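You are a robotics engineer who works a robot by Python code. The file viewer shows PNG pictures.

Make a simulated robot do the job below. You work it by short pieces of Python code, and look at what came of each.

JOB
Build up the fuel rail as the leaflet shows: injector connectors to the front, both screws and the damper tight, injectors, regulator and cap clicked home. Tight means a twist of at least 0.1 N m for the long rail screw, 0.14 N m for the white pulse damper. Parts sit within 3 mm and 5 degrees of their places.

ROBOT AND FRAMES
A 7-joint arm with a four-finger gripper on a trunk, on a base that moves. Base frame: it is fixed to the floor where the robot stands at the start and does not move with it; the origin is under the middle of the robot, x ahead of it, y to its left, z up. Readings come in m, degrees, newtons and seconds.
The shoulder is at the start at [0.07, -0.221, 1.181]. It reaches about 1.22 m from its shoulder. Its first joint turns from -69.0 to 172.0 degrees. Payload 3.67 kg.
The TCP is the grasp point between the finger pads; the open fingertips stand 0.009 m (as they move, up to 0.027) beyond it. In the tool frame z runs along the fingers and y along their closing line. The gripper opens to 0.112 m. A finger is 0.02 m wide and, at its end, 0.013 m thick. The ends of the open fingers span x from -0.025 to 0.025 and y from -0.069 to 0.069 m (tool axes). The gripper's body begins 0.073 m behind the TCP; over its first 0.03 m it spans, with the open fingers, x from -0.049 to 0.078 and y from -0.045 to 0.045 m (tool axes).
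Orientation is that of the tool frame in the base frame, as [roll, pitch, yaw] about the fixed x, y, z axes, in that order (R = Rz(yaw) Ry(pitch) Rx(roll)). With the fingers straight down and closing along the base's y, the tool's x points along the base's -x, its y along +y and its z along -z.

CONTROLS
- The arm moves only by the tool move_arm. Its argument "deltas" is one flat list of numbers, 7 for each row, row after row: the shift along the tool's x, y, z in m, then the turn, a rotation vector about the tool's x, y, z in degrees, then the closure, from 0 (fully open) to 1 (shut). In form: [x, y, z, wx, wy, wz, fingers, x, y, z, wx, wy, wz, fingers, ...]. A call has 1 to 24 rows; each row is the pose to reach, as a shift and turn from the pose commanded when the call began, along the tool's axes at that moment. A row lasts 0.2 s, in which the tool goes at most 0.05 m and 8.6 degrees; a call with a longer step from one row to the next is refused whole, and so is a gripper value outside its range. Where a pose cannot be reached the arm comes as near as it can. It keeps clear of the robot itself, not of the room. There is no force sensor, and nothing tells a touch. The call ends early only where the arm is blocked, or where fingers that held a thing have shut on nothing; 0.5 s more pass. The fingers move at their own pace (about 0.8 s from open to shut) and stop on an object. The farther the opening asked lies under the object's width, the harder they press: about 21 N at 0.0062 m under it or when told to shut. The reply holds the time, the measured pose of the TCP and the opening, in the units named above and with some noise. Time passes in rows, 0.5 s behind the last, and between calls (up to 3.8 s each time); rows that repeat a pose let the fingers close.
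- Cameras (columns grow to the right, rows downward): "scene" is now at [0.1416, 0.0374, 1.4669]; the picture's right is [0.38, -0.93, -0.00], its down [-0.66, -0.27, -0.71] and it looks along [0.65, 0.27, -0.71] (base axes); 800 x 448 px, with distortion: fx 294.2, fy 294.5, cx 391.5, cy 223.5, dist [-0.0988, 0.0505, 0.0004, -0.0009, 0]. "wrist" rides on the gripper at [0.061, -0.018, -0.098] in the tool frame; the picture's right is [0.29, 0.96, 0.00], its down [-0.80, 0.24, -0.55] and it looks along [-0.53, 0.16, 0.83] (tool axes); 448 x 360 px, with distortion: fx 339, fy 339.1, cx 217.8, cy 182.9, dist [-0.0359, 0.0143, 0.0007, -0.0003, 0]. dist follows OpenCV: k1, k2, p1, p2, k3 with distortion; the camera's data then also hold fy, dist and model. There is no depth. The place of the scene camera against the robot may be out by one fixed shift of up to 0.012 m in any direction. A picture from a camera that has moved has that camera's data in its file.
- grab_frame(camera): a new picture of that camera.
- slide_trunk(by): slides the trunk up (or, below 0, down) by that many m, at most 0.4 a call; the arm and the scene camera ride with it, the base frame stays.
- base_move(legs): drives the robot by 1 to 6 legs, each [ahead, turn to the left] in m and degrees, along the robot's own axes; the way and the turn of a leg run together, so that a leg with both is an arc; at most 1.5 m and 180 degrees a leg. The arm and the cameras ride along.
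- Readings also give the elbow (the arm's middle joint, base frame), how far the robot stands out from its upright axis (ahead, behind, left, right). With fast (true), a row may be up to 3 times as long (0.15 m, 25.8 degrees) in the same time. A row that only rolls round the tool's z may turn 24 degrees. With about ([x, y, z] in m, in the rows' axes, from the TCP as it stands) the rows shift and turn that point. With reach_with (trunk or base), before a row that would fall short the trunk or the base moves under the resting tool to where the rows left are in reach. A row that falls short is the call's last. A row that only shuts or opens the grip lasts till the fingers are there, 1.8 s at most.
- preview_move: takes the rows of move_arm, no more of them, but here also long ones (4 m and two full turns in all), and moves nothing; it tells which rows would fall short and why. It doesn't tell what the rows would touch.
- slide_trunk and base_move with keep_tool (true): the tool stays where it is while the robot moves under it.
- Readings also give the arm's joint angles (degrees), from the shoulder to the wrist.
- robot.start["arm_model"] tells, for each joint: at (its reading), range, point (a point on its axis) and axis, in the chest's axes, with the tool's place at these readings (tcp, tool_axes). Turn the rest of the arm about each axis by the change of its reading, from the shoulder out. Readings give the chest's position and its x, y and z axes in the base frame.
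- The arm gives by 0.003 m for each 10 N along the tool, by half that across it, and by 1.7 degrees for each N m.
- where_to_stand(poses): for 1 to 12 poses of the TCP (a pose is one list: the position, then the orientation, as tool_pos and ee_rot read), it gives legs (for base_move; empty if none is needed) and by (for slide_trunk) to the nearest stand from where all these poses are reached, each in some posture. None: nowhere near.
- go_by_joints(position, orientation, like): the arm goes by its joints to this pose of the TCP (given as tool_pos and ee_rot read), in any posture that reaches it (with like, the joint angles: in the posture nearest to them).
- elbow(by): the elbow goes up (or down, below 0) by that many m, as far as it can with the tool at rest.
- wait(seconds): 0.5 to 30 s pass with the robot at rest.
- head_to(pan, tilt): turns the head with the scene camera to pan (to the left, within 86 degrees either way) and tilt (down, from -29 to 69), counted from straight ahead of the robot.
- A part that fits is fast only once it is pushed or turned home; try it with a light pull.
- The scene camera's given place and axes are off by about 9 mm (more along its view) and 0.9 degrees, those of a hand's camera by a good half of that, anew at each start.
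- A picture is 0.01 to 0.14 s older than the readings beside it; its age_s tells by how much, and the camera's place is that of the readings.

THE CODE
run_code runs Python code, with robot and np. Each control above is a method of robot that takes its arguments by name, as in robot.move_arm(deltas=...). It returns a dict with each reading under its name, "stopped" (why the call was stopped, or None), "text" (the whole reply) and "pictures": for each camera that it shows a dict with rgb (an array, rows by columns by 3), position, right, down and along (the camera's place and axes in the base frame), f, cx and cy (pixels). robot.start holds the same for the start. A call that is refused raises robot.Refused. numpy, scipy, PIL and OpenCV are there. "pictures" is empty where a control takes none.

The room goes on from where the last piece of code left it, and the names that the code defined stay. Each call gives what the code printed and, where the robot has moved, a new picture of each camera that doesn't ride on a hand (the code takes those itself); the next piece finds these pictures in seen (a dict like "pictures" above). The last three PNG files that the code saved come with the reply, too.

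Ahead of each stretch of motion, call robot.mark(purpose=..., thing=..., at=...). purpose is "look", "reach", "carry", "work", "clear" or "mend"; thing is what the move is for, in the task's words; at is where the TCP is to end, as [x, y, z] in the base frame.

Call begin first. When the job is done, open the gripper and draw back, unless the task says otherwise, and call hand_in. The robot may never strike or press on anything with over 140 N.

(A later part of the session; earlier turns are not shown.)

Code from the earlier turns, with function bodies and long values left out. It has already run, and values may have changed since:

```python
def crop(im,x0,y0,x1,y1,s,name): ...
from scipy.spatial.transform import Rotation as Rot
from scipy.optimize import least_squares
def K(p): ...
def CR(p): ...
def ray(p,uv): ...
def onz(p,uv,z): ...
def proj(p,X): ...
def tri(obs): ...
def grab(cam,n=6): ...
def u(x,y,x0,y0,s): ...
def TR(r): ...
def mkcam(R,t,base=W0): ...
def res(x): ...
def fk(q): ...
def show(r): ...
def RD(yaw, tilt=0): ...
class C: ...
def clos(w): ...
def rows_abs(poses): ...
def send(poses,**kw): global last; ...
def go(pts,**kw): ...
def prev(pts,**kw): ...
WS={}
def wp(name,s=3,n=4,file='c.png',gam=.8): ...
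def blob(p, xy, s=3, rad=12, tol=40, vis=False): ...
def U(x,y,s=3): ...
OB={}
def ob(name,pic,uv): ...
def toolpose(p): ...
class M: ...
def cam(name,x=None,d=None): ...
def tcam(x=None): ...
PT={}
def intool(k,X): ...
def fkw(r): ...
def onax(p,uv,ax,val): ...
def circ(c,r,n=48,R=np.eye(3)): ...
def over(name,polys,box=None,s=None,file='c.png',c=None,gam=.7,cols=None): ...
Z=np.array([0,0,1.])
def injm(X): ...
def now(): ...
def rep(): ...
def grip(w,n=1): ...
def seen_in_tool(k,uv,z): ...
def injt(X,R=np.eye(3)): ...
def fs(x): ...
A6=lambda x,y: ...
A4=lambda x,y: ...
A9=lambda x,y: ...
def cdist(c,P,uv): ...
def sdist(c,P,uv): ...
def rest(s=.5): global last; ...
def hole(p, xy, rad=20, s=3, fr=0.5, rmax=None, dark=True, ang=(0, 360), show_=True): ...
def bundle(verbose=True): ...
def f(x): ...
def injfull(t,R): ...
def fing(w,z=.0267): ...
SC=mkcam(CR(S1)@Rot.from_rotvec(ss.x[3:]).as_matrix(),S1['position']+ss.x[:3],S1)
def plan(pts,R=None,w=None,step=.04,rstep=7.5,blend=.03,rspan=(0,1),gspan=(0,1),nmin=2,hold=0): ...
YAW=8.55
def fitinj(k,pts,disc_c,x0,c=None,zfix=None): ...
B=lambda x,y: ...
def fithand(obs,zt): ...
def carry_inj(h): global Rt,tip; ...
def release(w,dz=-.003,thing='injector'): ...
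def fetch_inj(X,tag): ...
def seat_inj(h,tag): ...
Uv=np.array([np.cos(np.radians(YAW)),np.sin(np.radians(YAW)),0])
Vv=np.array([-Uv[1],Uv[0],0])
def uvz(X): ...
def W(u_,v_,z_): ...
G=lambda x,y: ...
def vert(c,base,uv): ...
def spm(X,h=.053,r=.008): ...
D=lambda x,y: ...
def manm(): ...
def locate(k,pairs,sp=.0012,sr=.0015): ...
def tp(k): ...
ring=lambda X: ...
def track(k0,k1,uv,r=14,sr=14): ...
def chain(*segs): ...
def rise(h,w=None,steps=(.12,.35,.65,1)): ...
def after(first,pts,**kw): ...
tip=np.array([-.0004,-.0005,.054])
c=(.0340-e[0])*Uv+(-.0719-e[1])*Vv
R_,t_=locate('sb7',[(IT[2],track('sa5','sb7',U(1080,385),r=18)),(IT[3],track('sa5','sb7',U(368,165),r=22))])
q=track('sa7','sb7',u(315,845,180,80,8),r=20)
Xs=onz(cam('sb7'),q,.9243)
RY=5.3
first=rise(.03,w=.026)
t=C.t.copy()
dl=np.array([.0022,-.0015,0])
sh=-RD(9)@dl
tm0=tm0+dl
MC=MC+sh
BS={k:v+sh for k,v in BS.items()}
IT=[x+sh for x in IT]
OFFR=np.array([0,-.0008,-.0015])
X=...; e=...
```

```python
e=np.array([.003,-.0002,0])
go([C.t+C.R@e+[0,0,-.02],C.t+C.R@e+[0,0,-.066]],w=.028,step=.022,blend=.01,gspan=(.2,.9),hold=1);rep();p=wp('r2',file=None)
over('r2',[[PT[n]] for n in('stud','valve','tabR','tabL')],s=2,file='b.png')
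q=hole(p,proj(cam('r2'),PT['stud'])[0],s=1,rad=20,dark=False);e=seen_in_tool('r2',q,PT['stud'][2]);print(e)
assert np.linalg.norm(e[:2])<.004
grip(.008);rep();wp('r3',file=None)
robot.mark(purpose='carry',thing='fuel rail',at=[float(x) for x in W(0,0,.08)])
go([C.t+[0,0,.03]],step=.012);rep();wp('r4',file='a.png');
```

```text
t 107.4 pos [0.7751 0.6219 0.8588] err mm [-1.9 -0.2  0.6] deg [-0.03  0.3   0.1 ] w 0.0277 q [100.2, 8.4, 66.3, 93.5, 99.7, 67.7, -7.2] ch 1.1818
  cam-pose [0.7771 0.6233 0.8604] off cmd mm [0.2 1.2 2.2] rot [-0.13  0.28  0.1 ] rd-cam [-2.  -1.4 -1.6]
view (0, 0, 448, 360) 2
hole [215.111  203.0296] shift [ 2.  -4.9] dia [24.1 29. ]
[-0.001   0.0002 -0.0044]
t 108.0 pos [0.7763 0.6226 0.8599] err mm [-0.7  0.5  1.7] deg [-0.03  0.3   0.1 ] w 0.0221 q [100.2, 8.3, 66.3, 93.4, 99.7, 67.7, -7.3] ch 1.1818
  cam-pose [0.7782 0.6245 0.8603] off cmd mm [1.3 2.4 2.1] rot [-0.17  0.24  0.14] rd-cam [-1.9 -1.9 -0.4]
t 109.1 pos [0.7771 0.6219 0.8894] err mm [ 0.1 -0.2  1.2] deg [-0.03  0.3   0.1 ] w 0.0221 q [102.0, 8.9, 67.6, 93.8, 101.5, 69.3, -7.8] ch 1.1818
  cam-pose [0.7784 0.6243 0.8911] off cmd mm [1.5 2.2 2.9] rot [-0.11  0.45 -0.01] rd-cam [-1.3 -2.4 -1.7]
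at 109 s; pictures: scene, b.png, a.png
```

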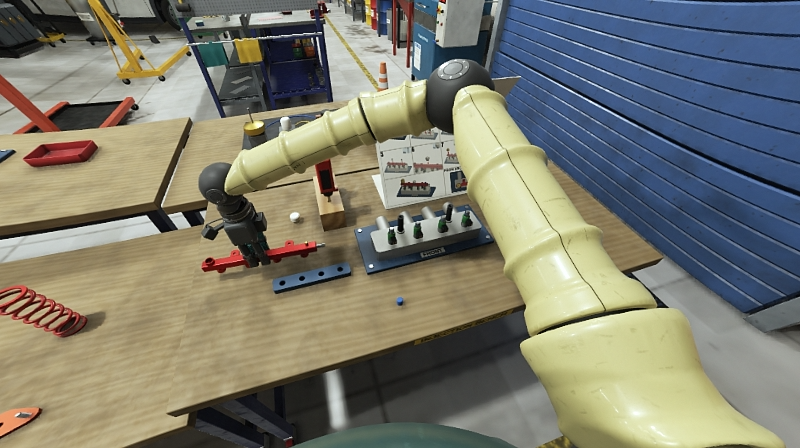

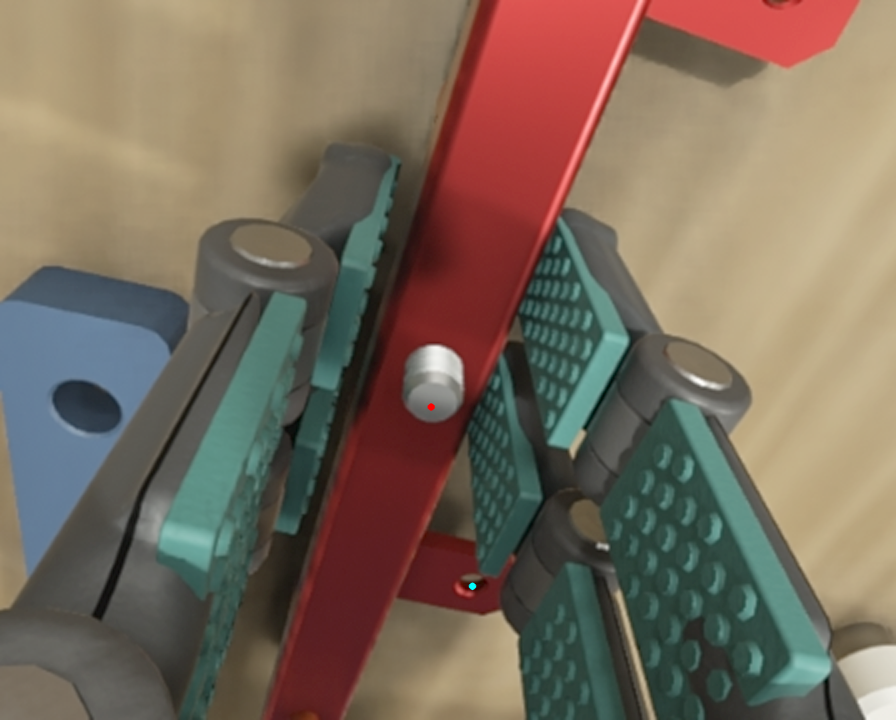

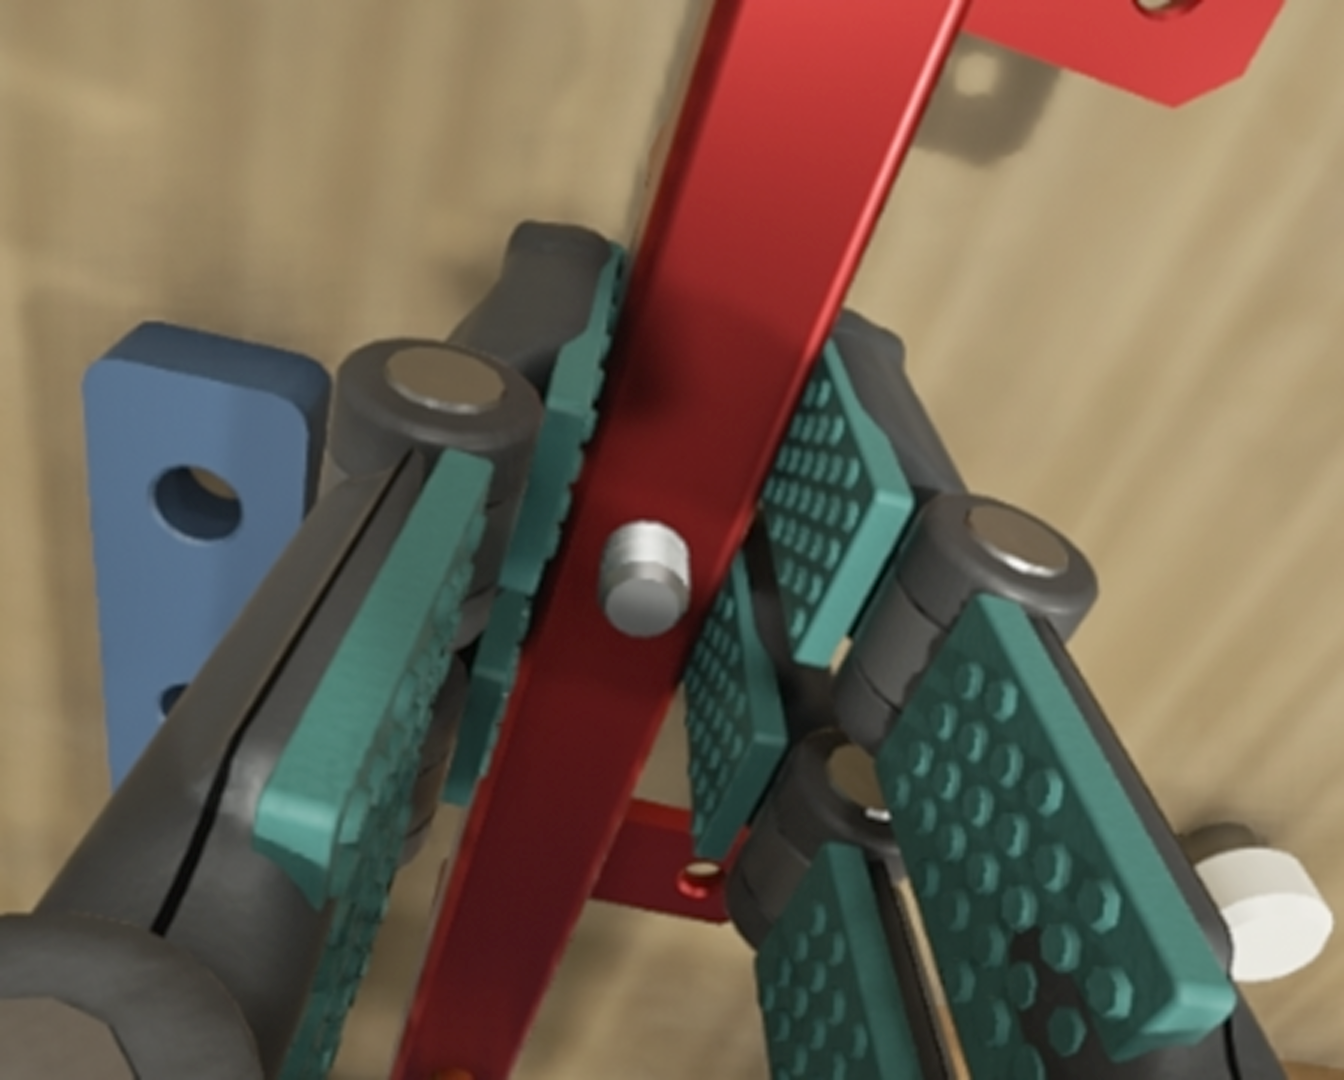

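```python
h_=seen_in_tool('r1',U(702,620),.84)
for xy in((720,662),(752,647),(762,608),(748,576)): print(seen_in_tool('r1',U(*xy),.84)-h_)
over('r4',[],(310,0,440,50),s=9,file='a.png');over('r4',[],(185,165,255,315),s=7,file='b.png')
for k in('r2','r3'):
    for xy in((642,609),(700,881),(1176,100)): track('r4',k,U(*xy),r=9,sr=8)
print(toolpose(WS['r2'])[1],toolpose(WS['r3'])[1])
```

```text
[-0.0104  0.0079 -0.    ]
[-0.0039  0.0134 -0.    ]
[ 0.0073  0.0116 -0.0001]
[ 0.0146  0.0056 -0.    ]
view (310, 0, 440, 50) 9
view (185, 165, 255, 315) 7
track [ 1.7 -1.2] 0.99
track [ 1.3 -0.9] 0.8
track [ 2.7 -2. ] 0.98
track [-0.   0.1] 1.0
track [-0.1 -0.1] 0.87
track [-0.  -0.1] 0.98
[0.7771 0.6233 0.8604] [0.7782 0.6245 0.8603]
at 109 s; pictures: a.png, b.png
```

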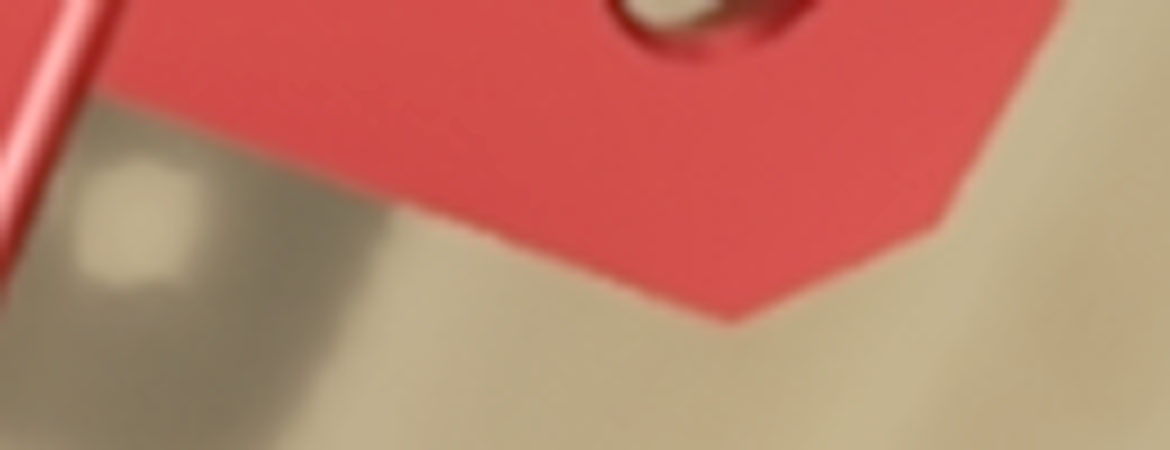

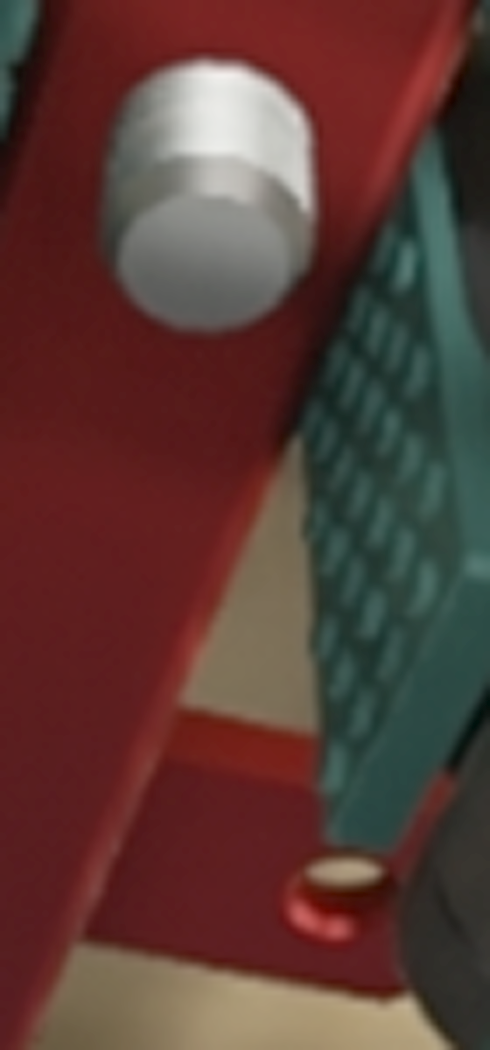

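```python
Ea=lambda x,y:u(x,y,310,0,9);Eb=lambda x,y:u(x,y,185,165,7)
R3,t3=toolpose(WS['r3']);Rr0=R3.T@RD(RY)
def f(x):
    R=Rot.from_rotvec(x[3:6]).as_matrix()@Rr0;P=lambda *a:x[:3]+R@np.array(a);c=tcam();ub=x[8];zt=x[9]
    return np.r_[(proj(c,[P(0,0,0),P(-.072,ub,zt),P(.072-x[6],x[7],zt),P(-.072-x[6],x[7],zt)])-np.array([Eb(205,263),Eb(341,897),Ea(730,323),Eb(392,1001)])).ravel()/.4,
      sdist(c,circ(P(.072,ub,zt),x[10],96,R),[Ea(690,63),Ea(607,2),Ea(820,2)])/.4,x[3:5]/.003,x[5]/.01,(x[2]+.0044)/.0015,(x[8]-.0326)/.0006,(zt-.0247)/.0007]
s=least_squares(f,[-.002,0,-.0044,0,0,0,.011,.039,.0326,.0247,.0043],x_scale=.001);print(s.x,s.fun.round(1))
tr=s.x[:3].copy();Rr=Rot.from_rotvec(s.x[3:6]).as_matrix()@Rr0;print(Rot.from_matrix(Rr).as_rotvec(degrees=True))
cupz=.0437
cup=tr+Rr@Z*cupz
Rt=RD(YAW-90)@Rr.T
OFF=np.array([0,-.0005,-.0015])
tg=W(0,0,.0557+.012)-Rt@cup+OFF;print(cup,tg)
go([np.r_[C.t[:2],1.02],np.r_[tg[:2],1.02],tg],R=Rt,blend=.05,step=.04,rspan=(.1,.8),hold=1);R_,t_=rep();print(uvz(t_+R_@cup));wp('r5',file=None)
def injs(): return sum([[injfull(X,RD(YAW))[i] for i in(0,3,5)] for X in IT],[])+[circ(BS[k]+.0545*Z,.008) for k in BS]
over('r5',injs()+[[PT['boltBR']]],s=3,file='a.png')
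```

```text
[ 0.0003 -0.0014 -0.009   0.0437  0.0358  1.5071  0.0164  0.0378  0.0287  0.0223 -0.0106] [ -1.5   0.5  10.3  -2.7  -6.5  -4.9  11.9  12.    7.7 -10.8   4.2  14.6  11.9 150.7  -3.1  -6.4  -3.4]
[ 0.1357  2.6784 -3.4788]
[ 0.0023 -0.0016  0.0347] [0.796  0.1695 0.9708]
t 114.5 pos [0.7952 0.1684 0.9766] err mm [-0.8 -1.1 -0.5] deg [-0.12 -0.09  0.14] w 0.0221 q [114.5, 57.4, 62.1, 117.5, 96.9, 80.3, -31.8] ch 1.1815
t 115.9 pos [0.7969 0.1685 0.9717] err mm [ 0.9 -1.   0.9] deg [-0.12 -0.09  0.14] w 0.0221 q [114.1, 57.3, 61.9, 117.4, 96.5, 79.8, -31.8] ch 1.1815
  cam-pose [0.797  0.1682 0.9722] off cmd mm [ 1.  -1.3  1.5] rot [0.11 0.24 0.15] rd-cam [-0.1  0.3 -0.5]
[ 0.0006 -0.0018  0.0677]
view (0, 0, 448, 360) 3
at 116 s; pictures: scene, a.png
```

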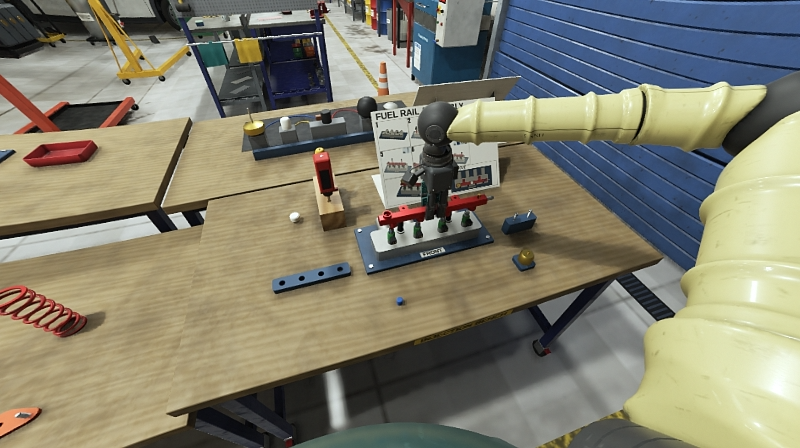

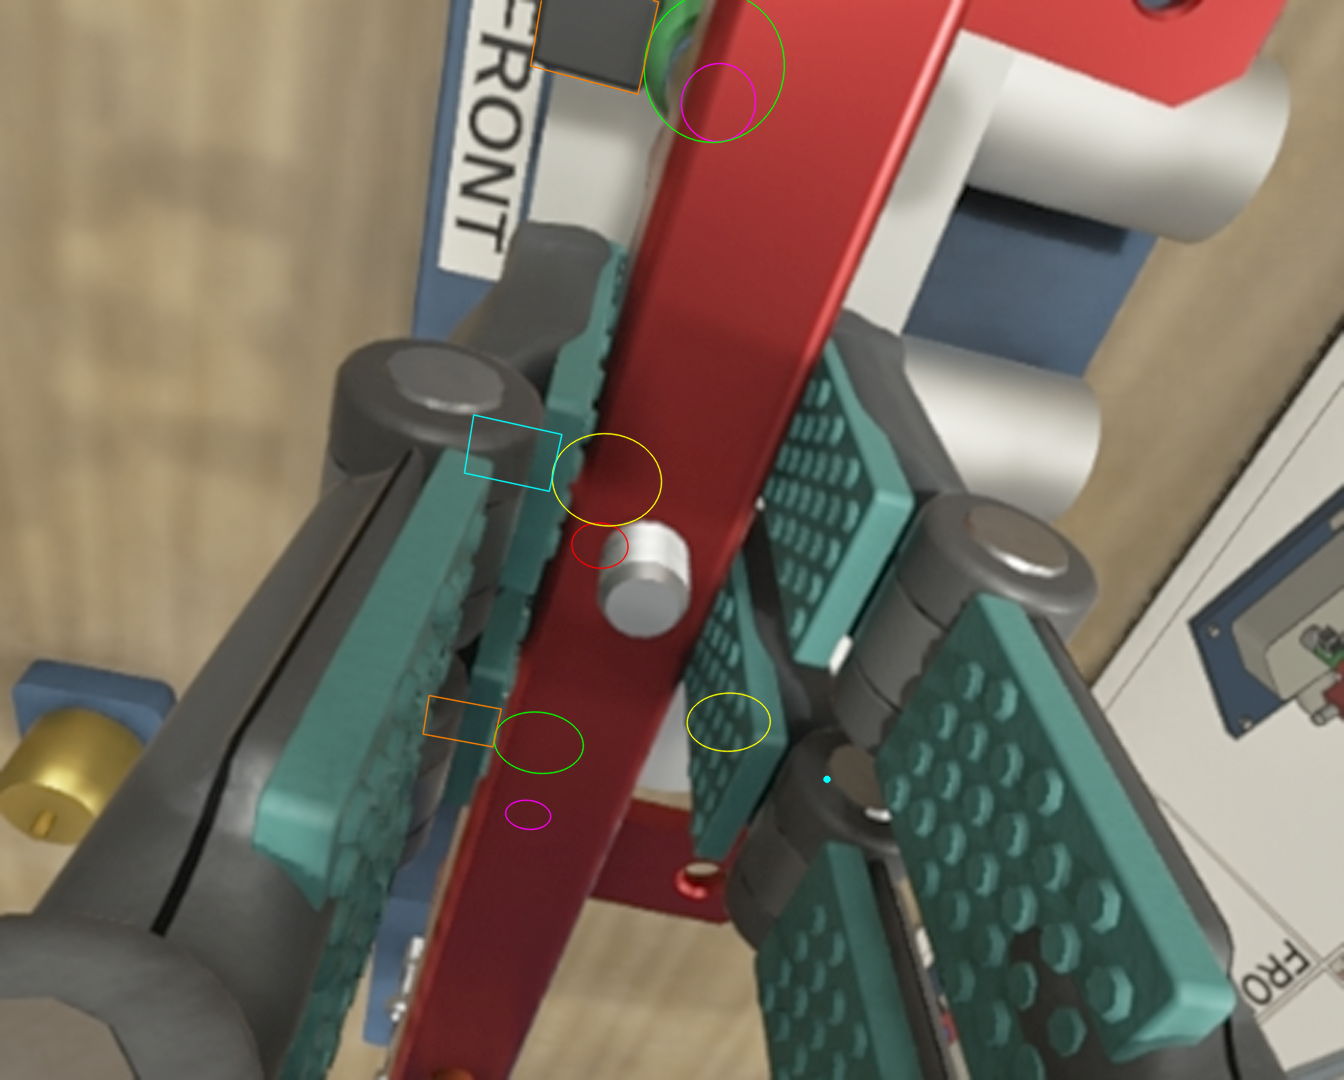

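```python
Rr0=R3.T@RD(RY-90)
s=least_squares(f,[-.002,0,-.0044,0,0,0,.011,.039,.0326,.0247,.0043],x_scale=.001);print(s.x,s.fun.round(1))
tr=s.x[:3].copy();Rr=Rot.from_rotvec(s.x[3:6]).as_matrix()@Rr0;print(Rot.from_matrix(Rr).as_rotvec(degrees=True))
cup=tr+Rr@Z*cupz;print(cup)
R_,t_=tp('r5')
for v in(.108,.036,-.036,-.108): print(uvz(t_+R_@(cup+Rr@np.array([v,0,0]))))
def railm(t,R): 
    P=lambda *a:t+R@np.array(a)
    return [np.array([P(x,y,z) for x in np.linspace(-.12,.06,20)]) for y,z in((-.011,.0115),(.011,.0115),(-.011,.0275))]+[circ(P(0,0,0),.004,R=R),circ(P(-.072,.0326,.0247),.0043,R=R),circ(P(.072,.0326,.0247),.0043,R=R),circ(P(.036,0,cupz),.012,R=R)]
over('r5',railm(tr,Rr),c=tcam(),s=3,file='a.png')
over('r5',injs(),(135,0,260,105),file='b.png')
S8=grab('scene');over(S8,[circ(X,.0047) for X in IT]+[circ(t_+R_@(cup+Rr@np.array([v,0,0])),.011) for v in(.108,.036,-.036,-.108)],(370,180,500,260),c=SC,file='c.png')
```

```text
[-0.0028 -0.0004 -0.0045  0.0006 -0.     -0.0041  0.0108  0.0391  0.0321  0.025   0.0043] [-0.2 -0.2  1.7  0.1  1.   0.3 -1.7 -0.1 -0.1 -0.4  0.6  0.2 -0.  -0.4 -0.1 -0.9  0.4]
[-0.2137  0.1489 -0.093 ]
[-0.0027 -0.0002  0.0392]
[0.0077 0.1006 0.0589]
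[0.0037 0.0288 0.0619]
[-0.0004 -0.043   0.0649]
[-0.0044 -0.1148  0.0679]
view (0, 0, 448, 360) 3
view (135, 0, 260, 105) 10
view (370, 180, 500, 260) 10
at 116 s; pictures: a.png, b.png, c.png
```

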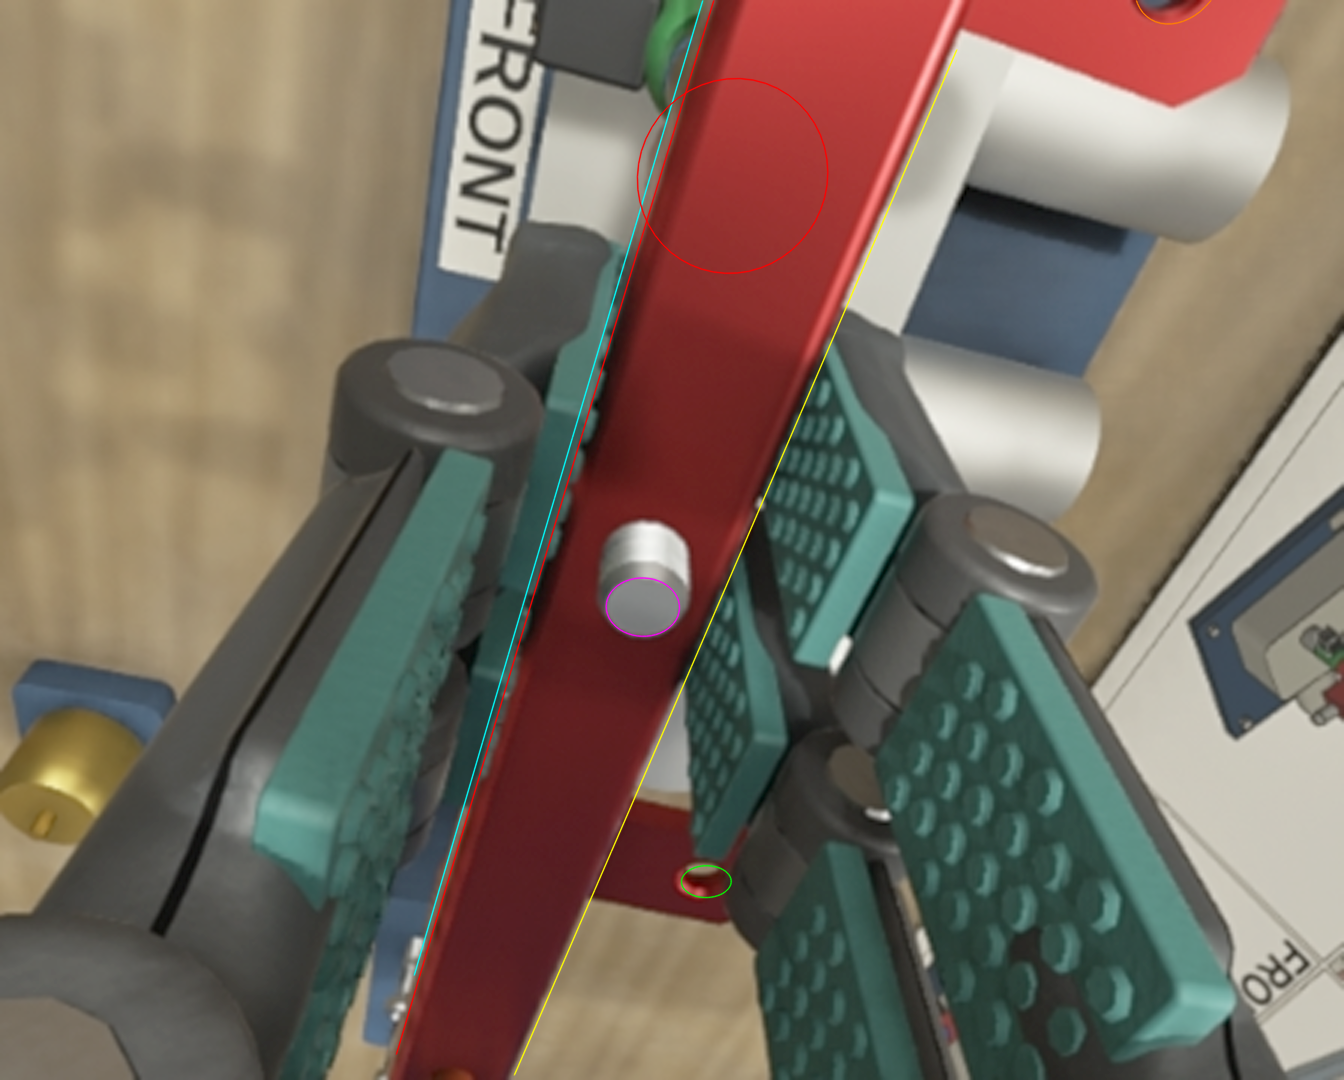

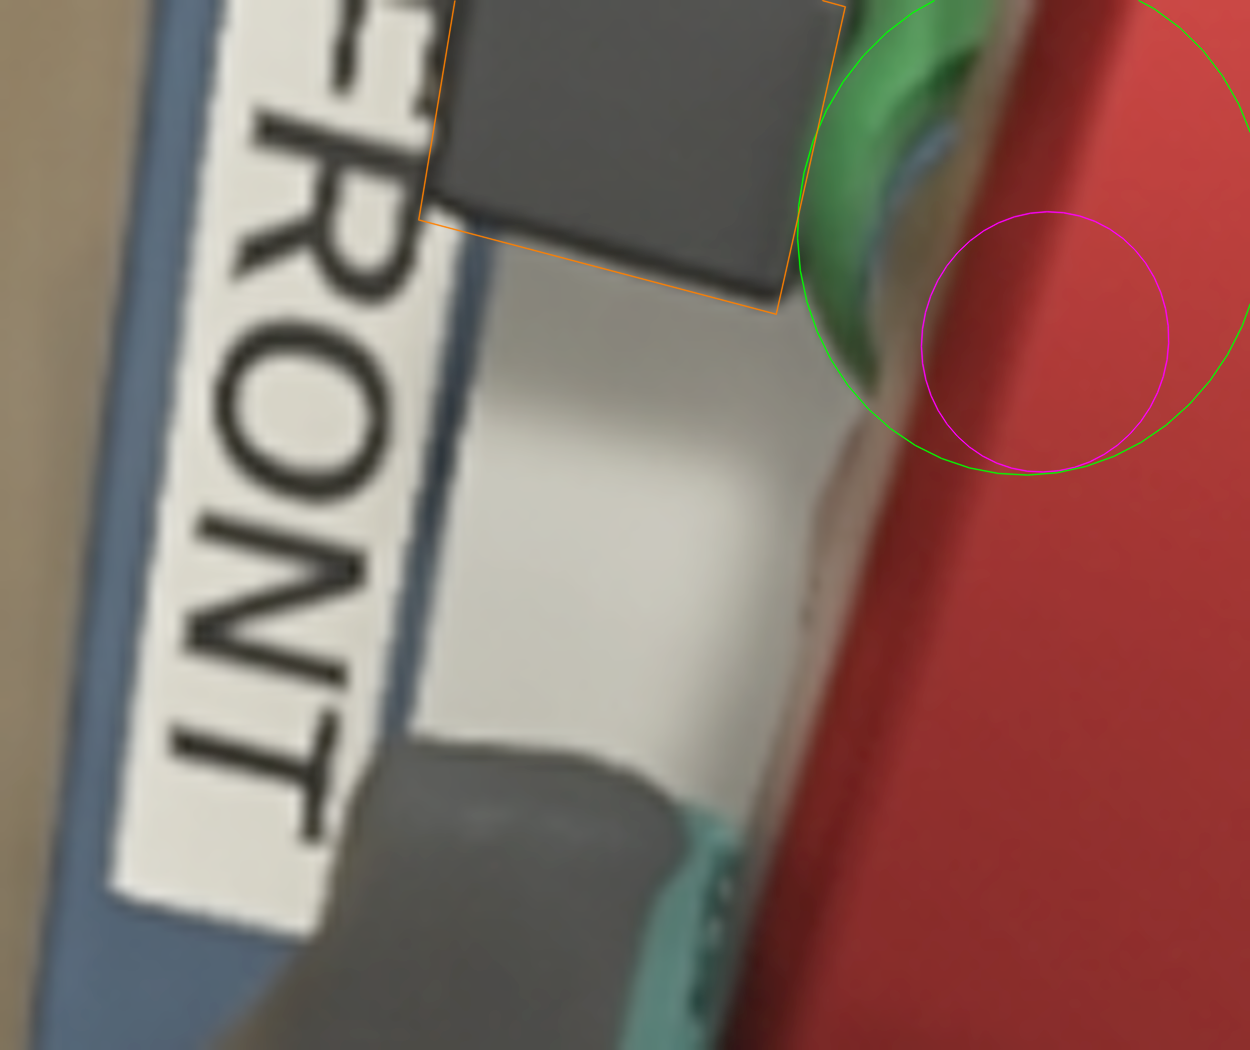

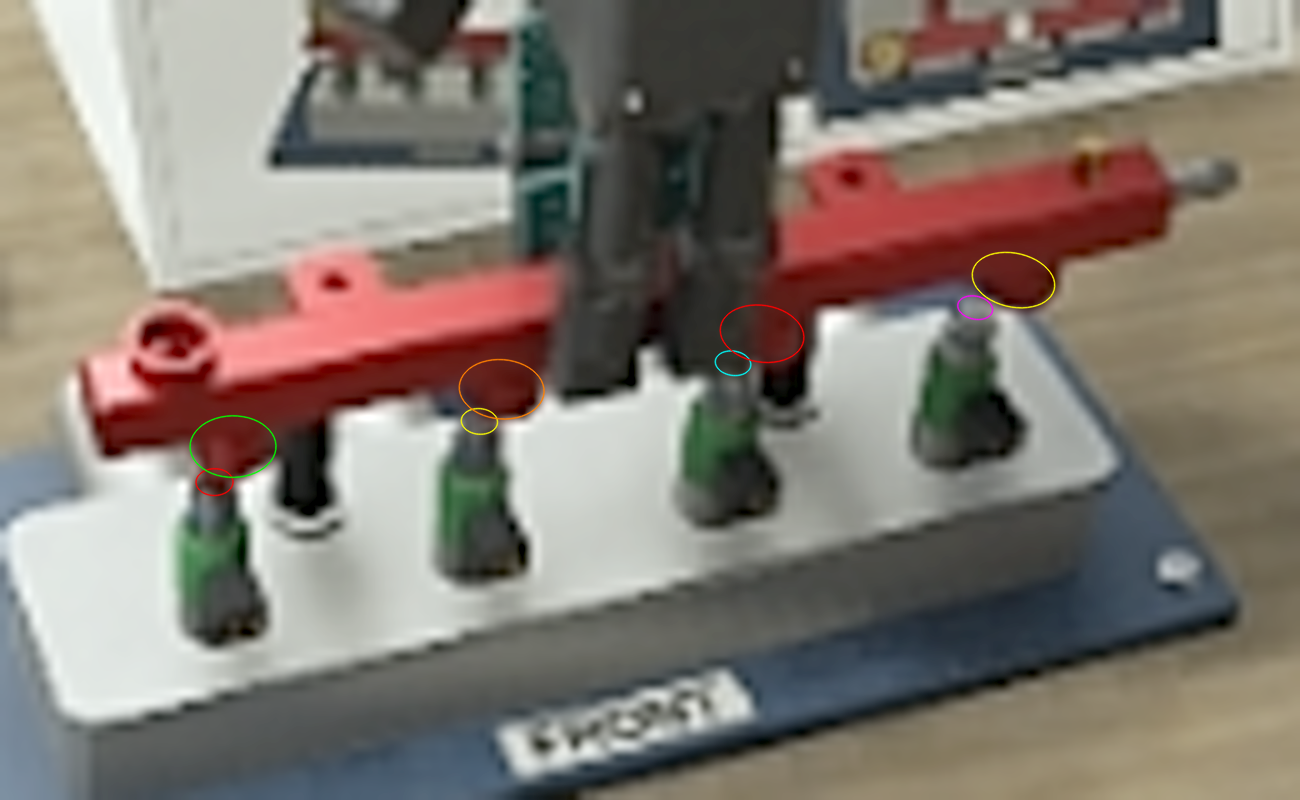

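```python
Rt=RD(YAW-90)@Rr.T
R_,t_=tp('r5');dR=R_@C.R.T
off=C.t-t_+[0.0004,.0004,0]
Rc=Rot.from_rotvec(-.6*Rot.from_matrix(dR).as_rotvec()).as_matrix()@Rt
tg=W(0,0,.0557+.005)-Rt@cup+off
go([tg],R=Rc,step=.005,rstep=2,hold=1);R_,t_=rep();wp('r6',file=None)
def cups(R_,t_):
    for v in(.108,.036,-.036,-.108): print((uvz(t_+R_@(cup+Rr@np.array([v,0,0])))-[0,v,.0557]).round(4))
cups(R_,t_)
ed=[onz(cam('w10'),U(*a),.8712) for a in((460,3),(1340,317))];print([uvz(a) for a in ed])
edge=np.array([W(np.mean([uvz(a)[0] for a in ed]),v,.0014) for v in np.linspace(-.13,.13,20)])
over('r6',injs()+[edge],(135,0,260,105),file='b.png')
S8=grab('scene');over(S8,[circ(X,.0047) for X in IT]+[circ(t_+R_@(cup+Rr@np.array([v,0,0])),.011) for v in(.108,.036,-.036,-.108)],(370,180,500,260),c=SC,file='c.png')
```

```text
t 116.9 pos [0.7935 0.1743 0.9707] err mm [-0.3 -0.8  2.5] deg [ 0.15 -0.06 -0.07] w 0.0221 q [113.5, 57.9, 62.5, 117.7, 97.5, 78.1, -35.2] ch 1.1814
  cam-pose [0.7931 0.1744 0.9711] off cmd mm [-0.7 -0.7  2.9] rot [ 0.    0.11 -0.01] rd-cam [ 0.4 -0.1 -0.4]
[-0.0009  0.0011  0.0063]
[-0.001   0.0011  0.0064]
[-0.0012  0.0011  0.0065]
[-0.0013  0.0011  0.0066]
[array([-0.0238, -0.1235,  0.0014]), array([-0.0243,  0.0678,  0.0014])]
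view (135, 0, 260, 105) 10
view (370, 180, 500, 260) 10
at 117 s; pictures: scene, b.png, c.png
```

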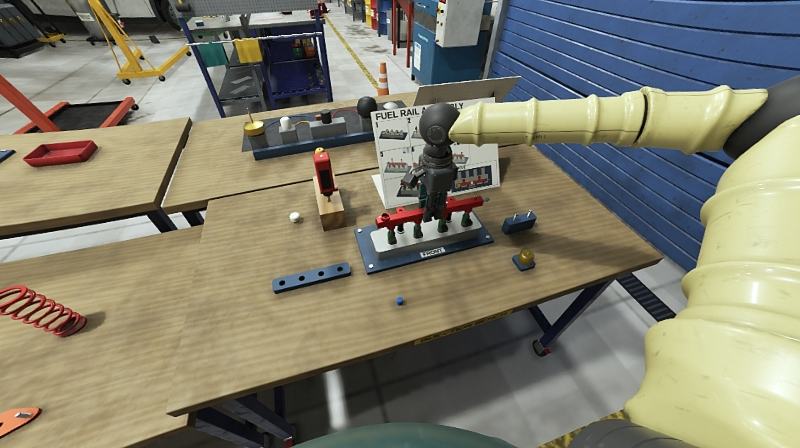

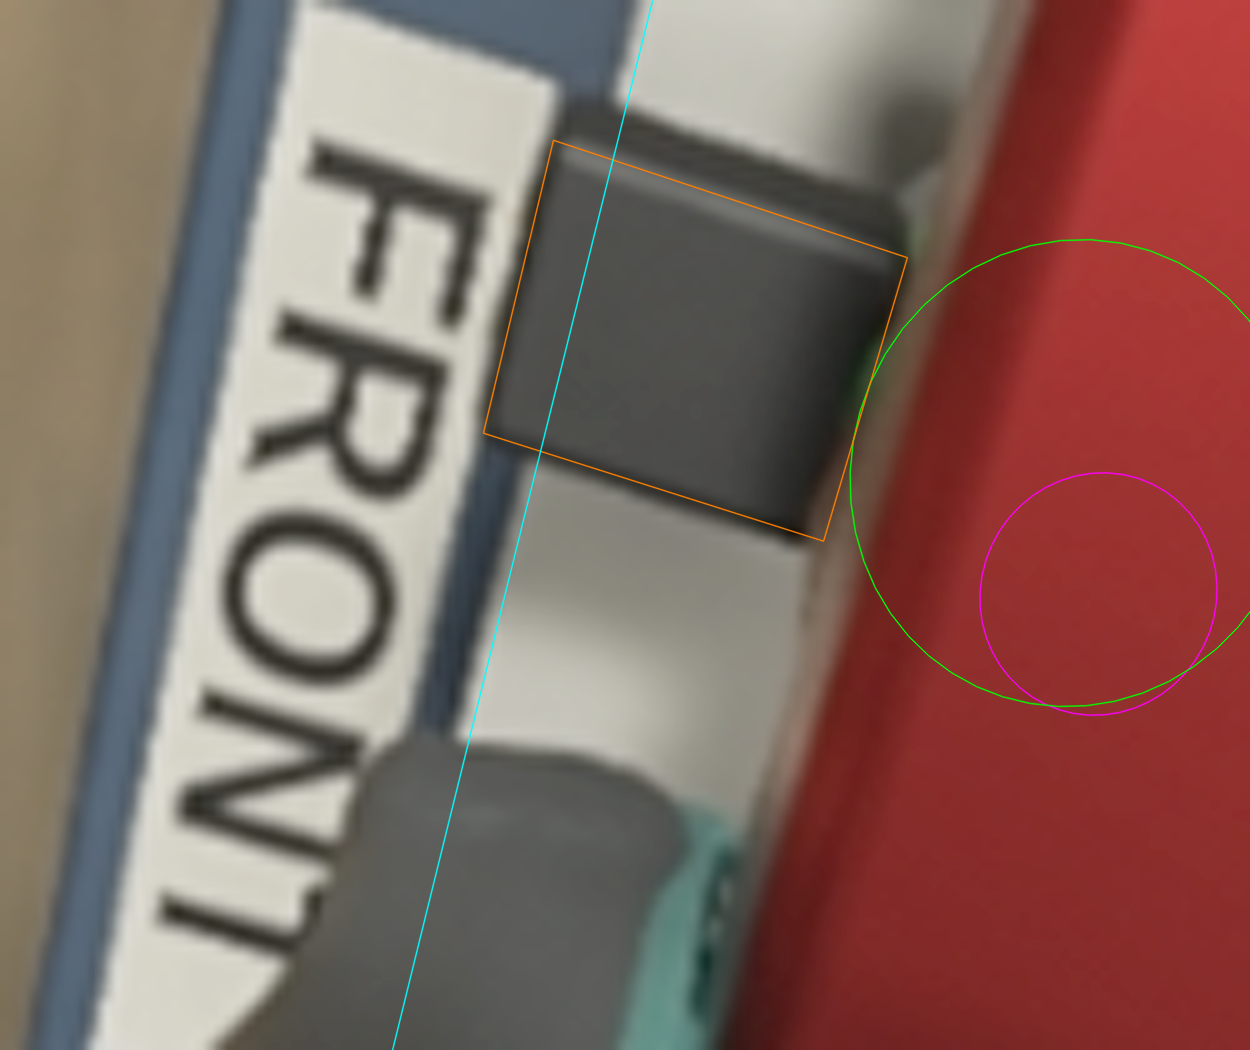

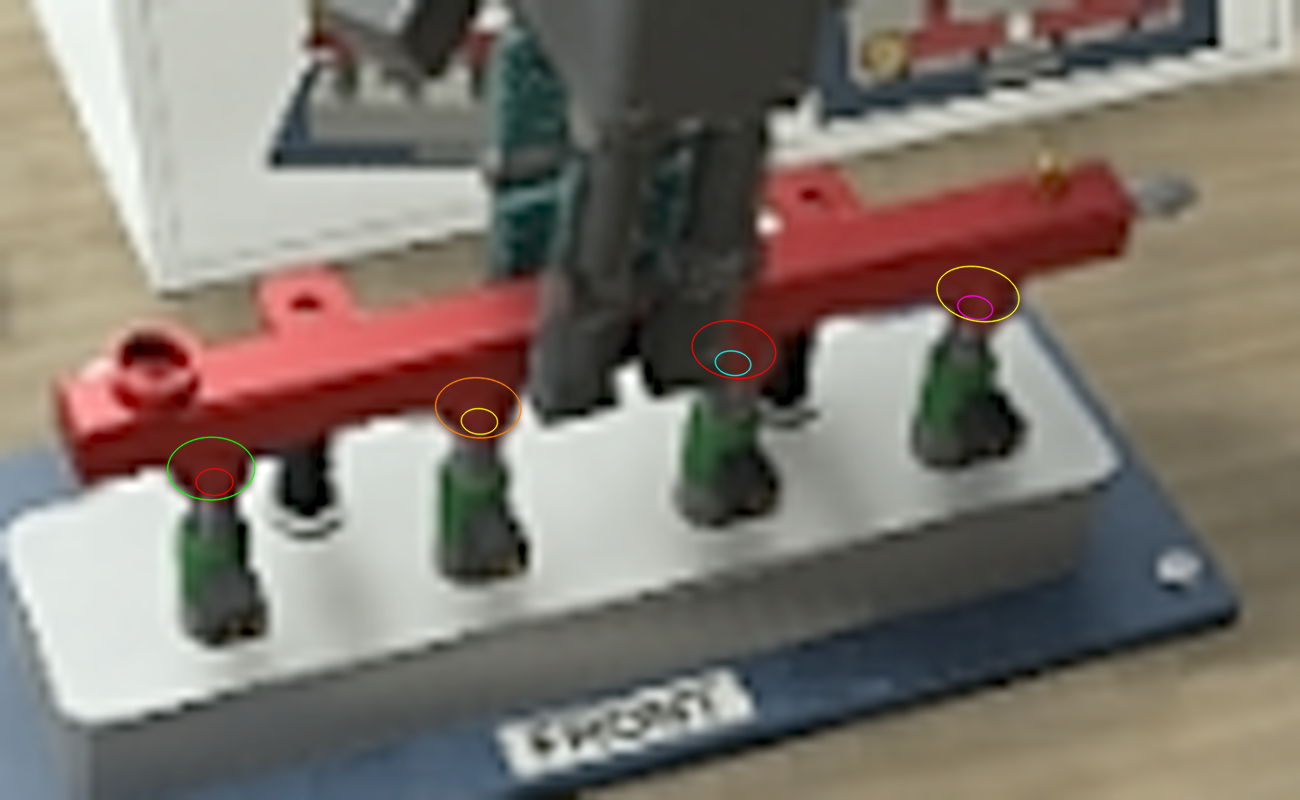

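```python
robot.mark(purpose='work',thing='fuel rail',at=[float(x) for x in W(0,0.003,.081)])
c=.0008*Uv-.0008*Vv
go([C.t+c-.003*Z,C.t+c-.0145*Z],step=.005,blend=.002);R_,t_=rep();cups(R_,t_)
if uvz(t_+R_@cup)[2]-.0557<-.0055:
    go([C.t-.012*Z],step=.005,hold=1);R_,t_=rep();cups(R_,t_)
wp('r7',file=None)
over('r7',railm(tr,Rr),c=tcam(),s=3,file='a.png')
S8=grab('scene');over(S8,[],(370,180,500,260),c=SC,file='c.png')
```

```text
t 118.2 pos [0.7948 0.1744 0.9523] err mm [ 0.1 -0.  -1.4] deg [0.13 0.04 0.03] w 0.0221 q [112.5, 57.5, 61.7, 117.5, 96.4, 76.9, -35.1] ch 1.1811
  cam-pose [0.7937 0.1754 0.9532] off cmd mm [-1.   1.  -0.5] rot [-0.02  0.13  0.03] rd-cam [ 1.1 -1.  -0.9]
[-0.0003  0.002  -0.0116]
[-0.0003  0.002  -0.0115]
[-0.0004  0.002  -0.0114]
[-0.0005  0.002  -0.0113]
t 119.5 pos [0.7935 0.1746 0.9479] err mm [-1.2  0.2  6.2] deg [-0.19 -0.52  0.04] w 0.0221 q [112.3, 57.5, 61.4, 117.6, 95.8, 76.4, -34.9] ch 1.1801
  cam-pose [0.7926 0.1748 0.9507] off cmd mm [-2.2  0.4  9. ] rot [-0.22 -0.12  0.13] rd-cam [ 0.9 -0.2 -2.8]
[-0.0016  0.0014 -0.0145]
[-0.0015  0.0014 -0.0141]
[-0.0015  0.0014 -0.0137]
[-0.0014  0.0014 -0.0133]
view (0, 0, 448, 360) 3
view (370, 180, 500, 260) 10
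at 120 s; pictures: scene, a.png, c.png
```

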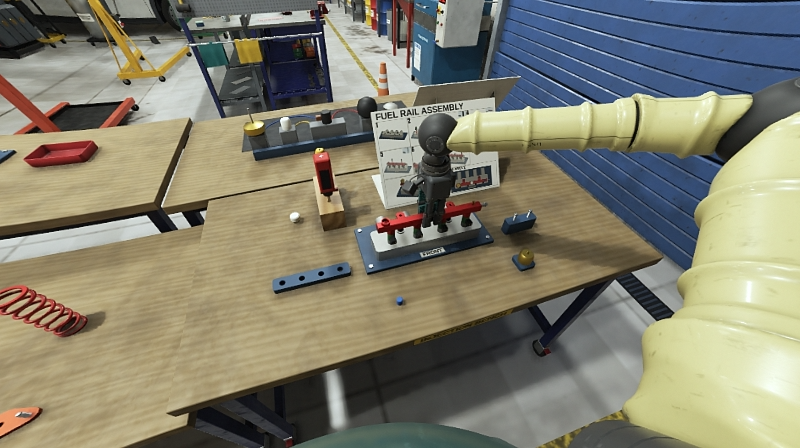

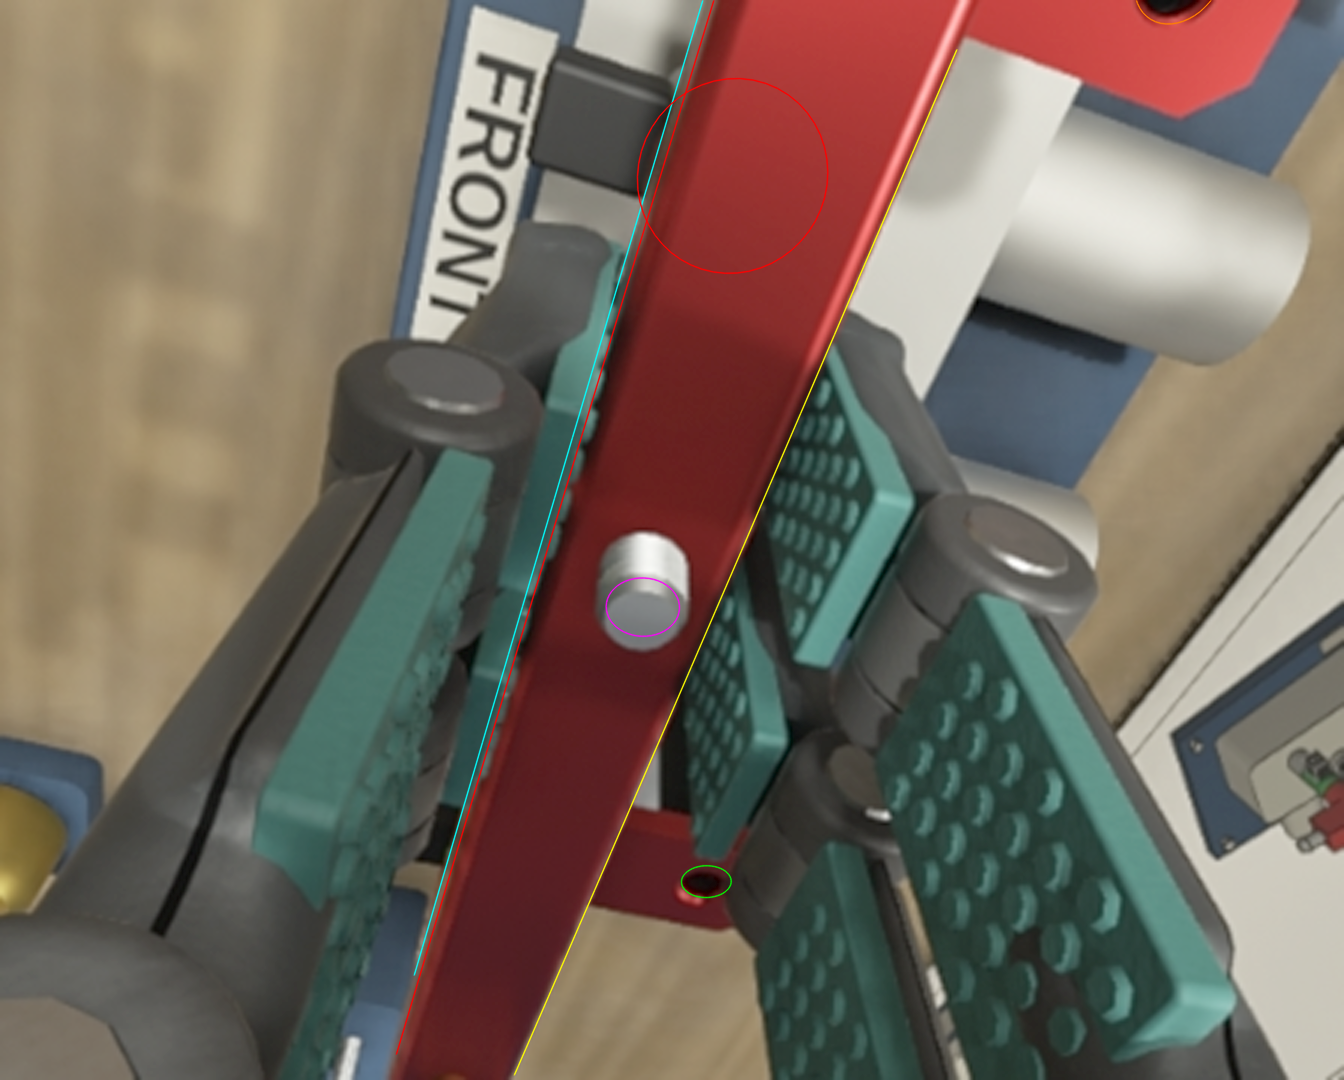

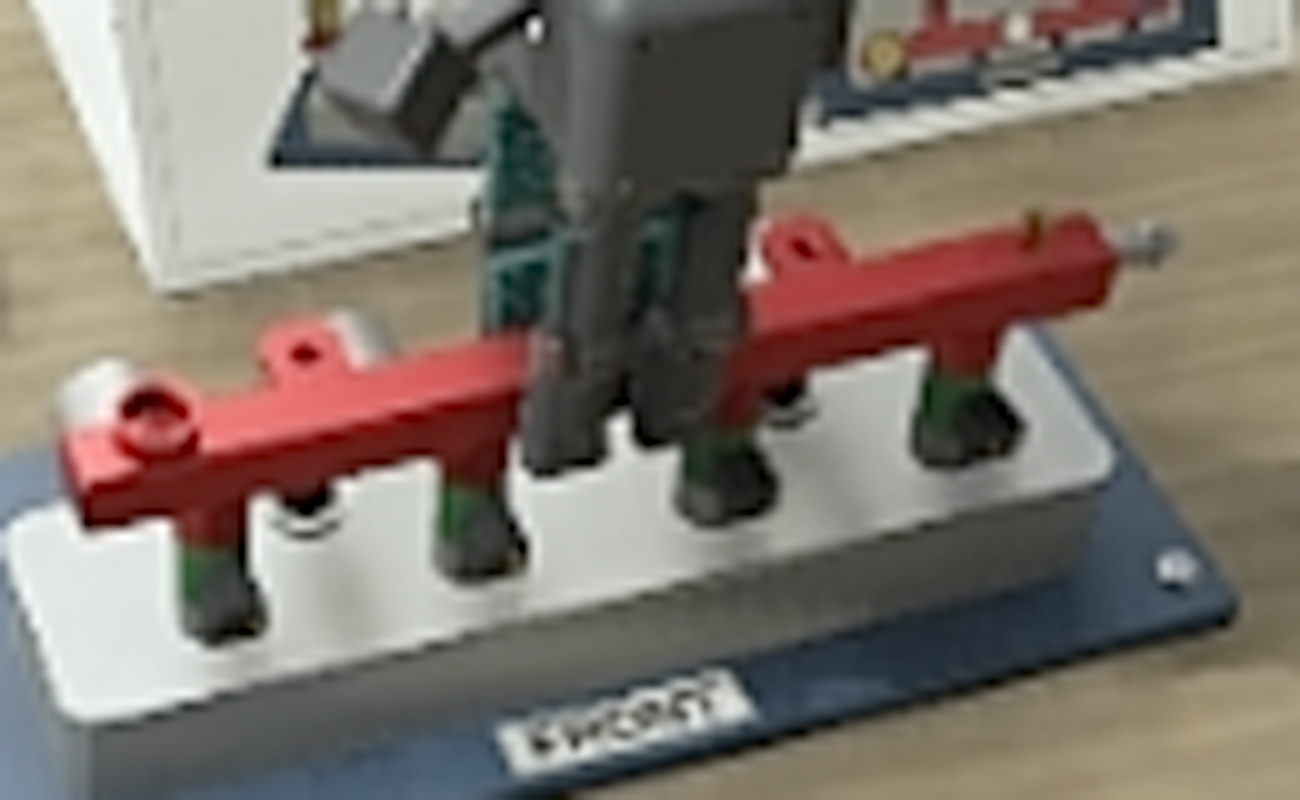

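```python
go([C.t+.0095*Z],step=.006,hold=1);R_,t_=rep();cups(R_,t_);wp('r8',file=None)
for xy in((642,620),(600,120),(490,90),(1180,105)): track('r7','r8',U(*xy),r=14,sr=10)
over('r8',injs()+[edge],s=3,file='a.png')
```

```text
t 120.2 pos [0.7938 0.174  0.9513] err mm [-0.9 -0.4  0.1] deg [-0.05 -0.09  0.13] w 0.0221 q [112.6, 57.5, 61.4, 117.5, 96.4, 76.7, -35.0] ch 1.1805
  cam-pose [0.7941 0.1748 0.9509] off cmd mm [-0.6  0.4 -0.4] rot [-0.13  0.28  0.07] rd-cam [-0.3 -0.8  0.4]
[-0.0002  0.0013 -0.0141]
[-0.0002  0.0013 -0.0139]
[-0.0002  0.0013 -0.0137]
[-0.0002  0.0013 -0.0135]
track [-0.1 -0. ] 1.0
track [ 0.7 -0.9] 0.99
track [ 1.1 -0.4] 0.96
track [ 0.1 -0.1] 1.0
view (0, 0, 448, 360) 3
at 120 s; pictures: scene, a.png
```

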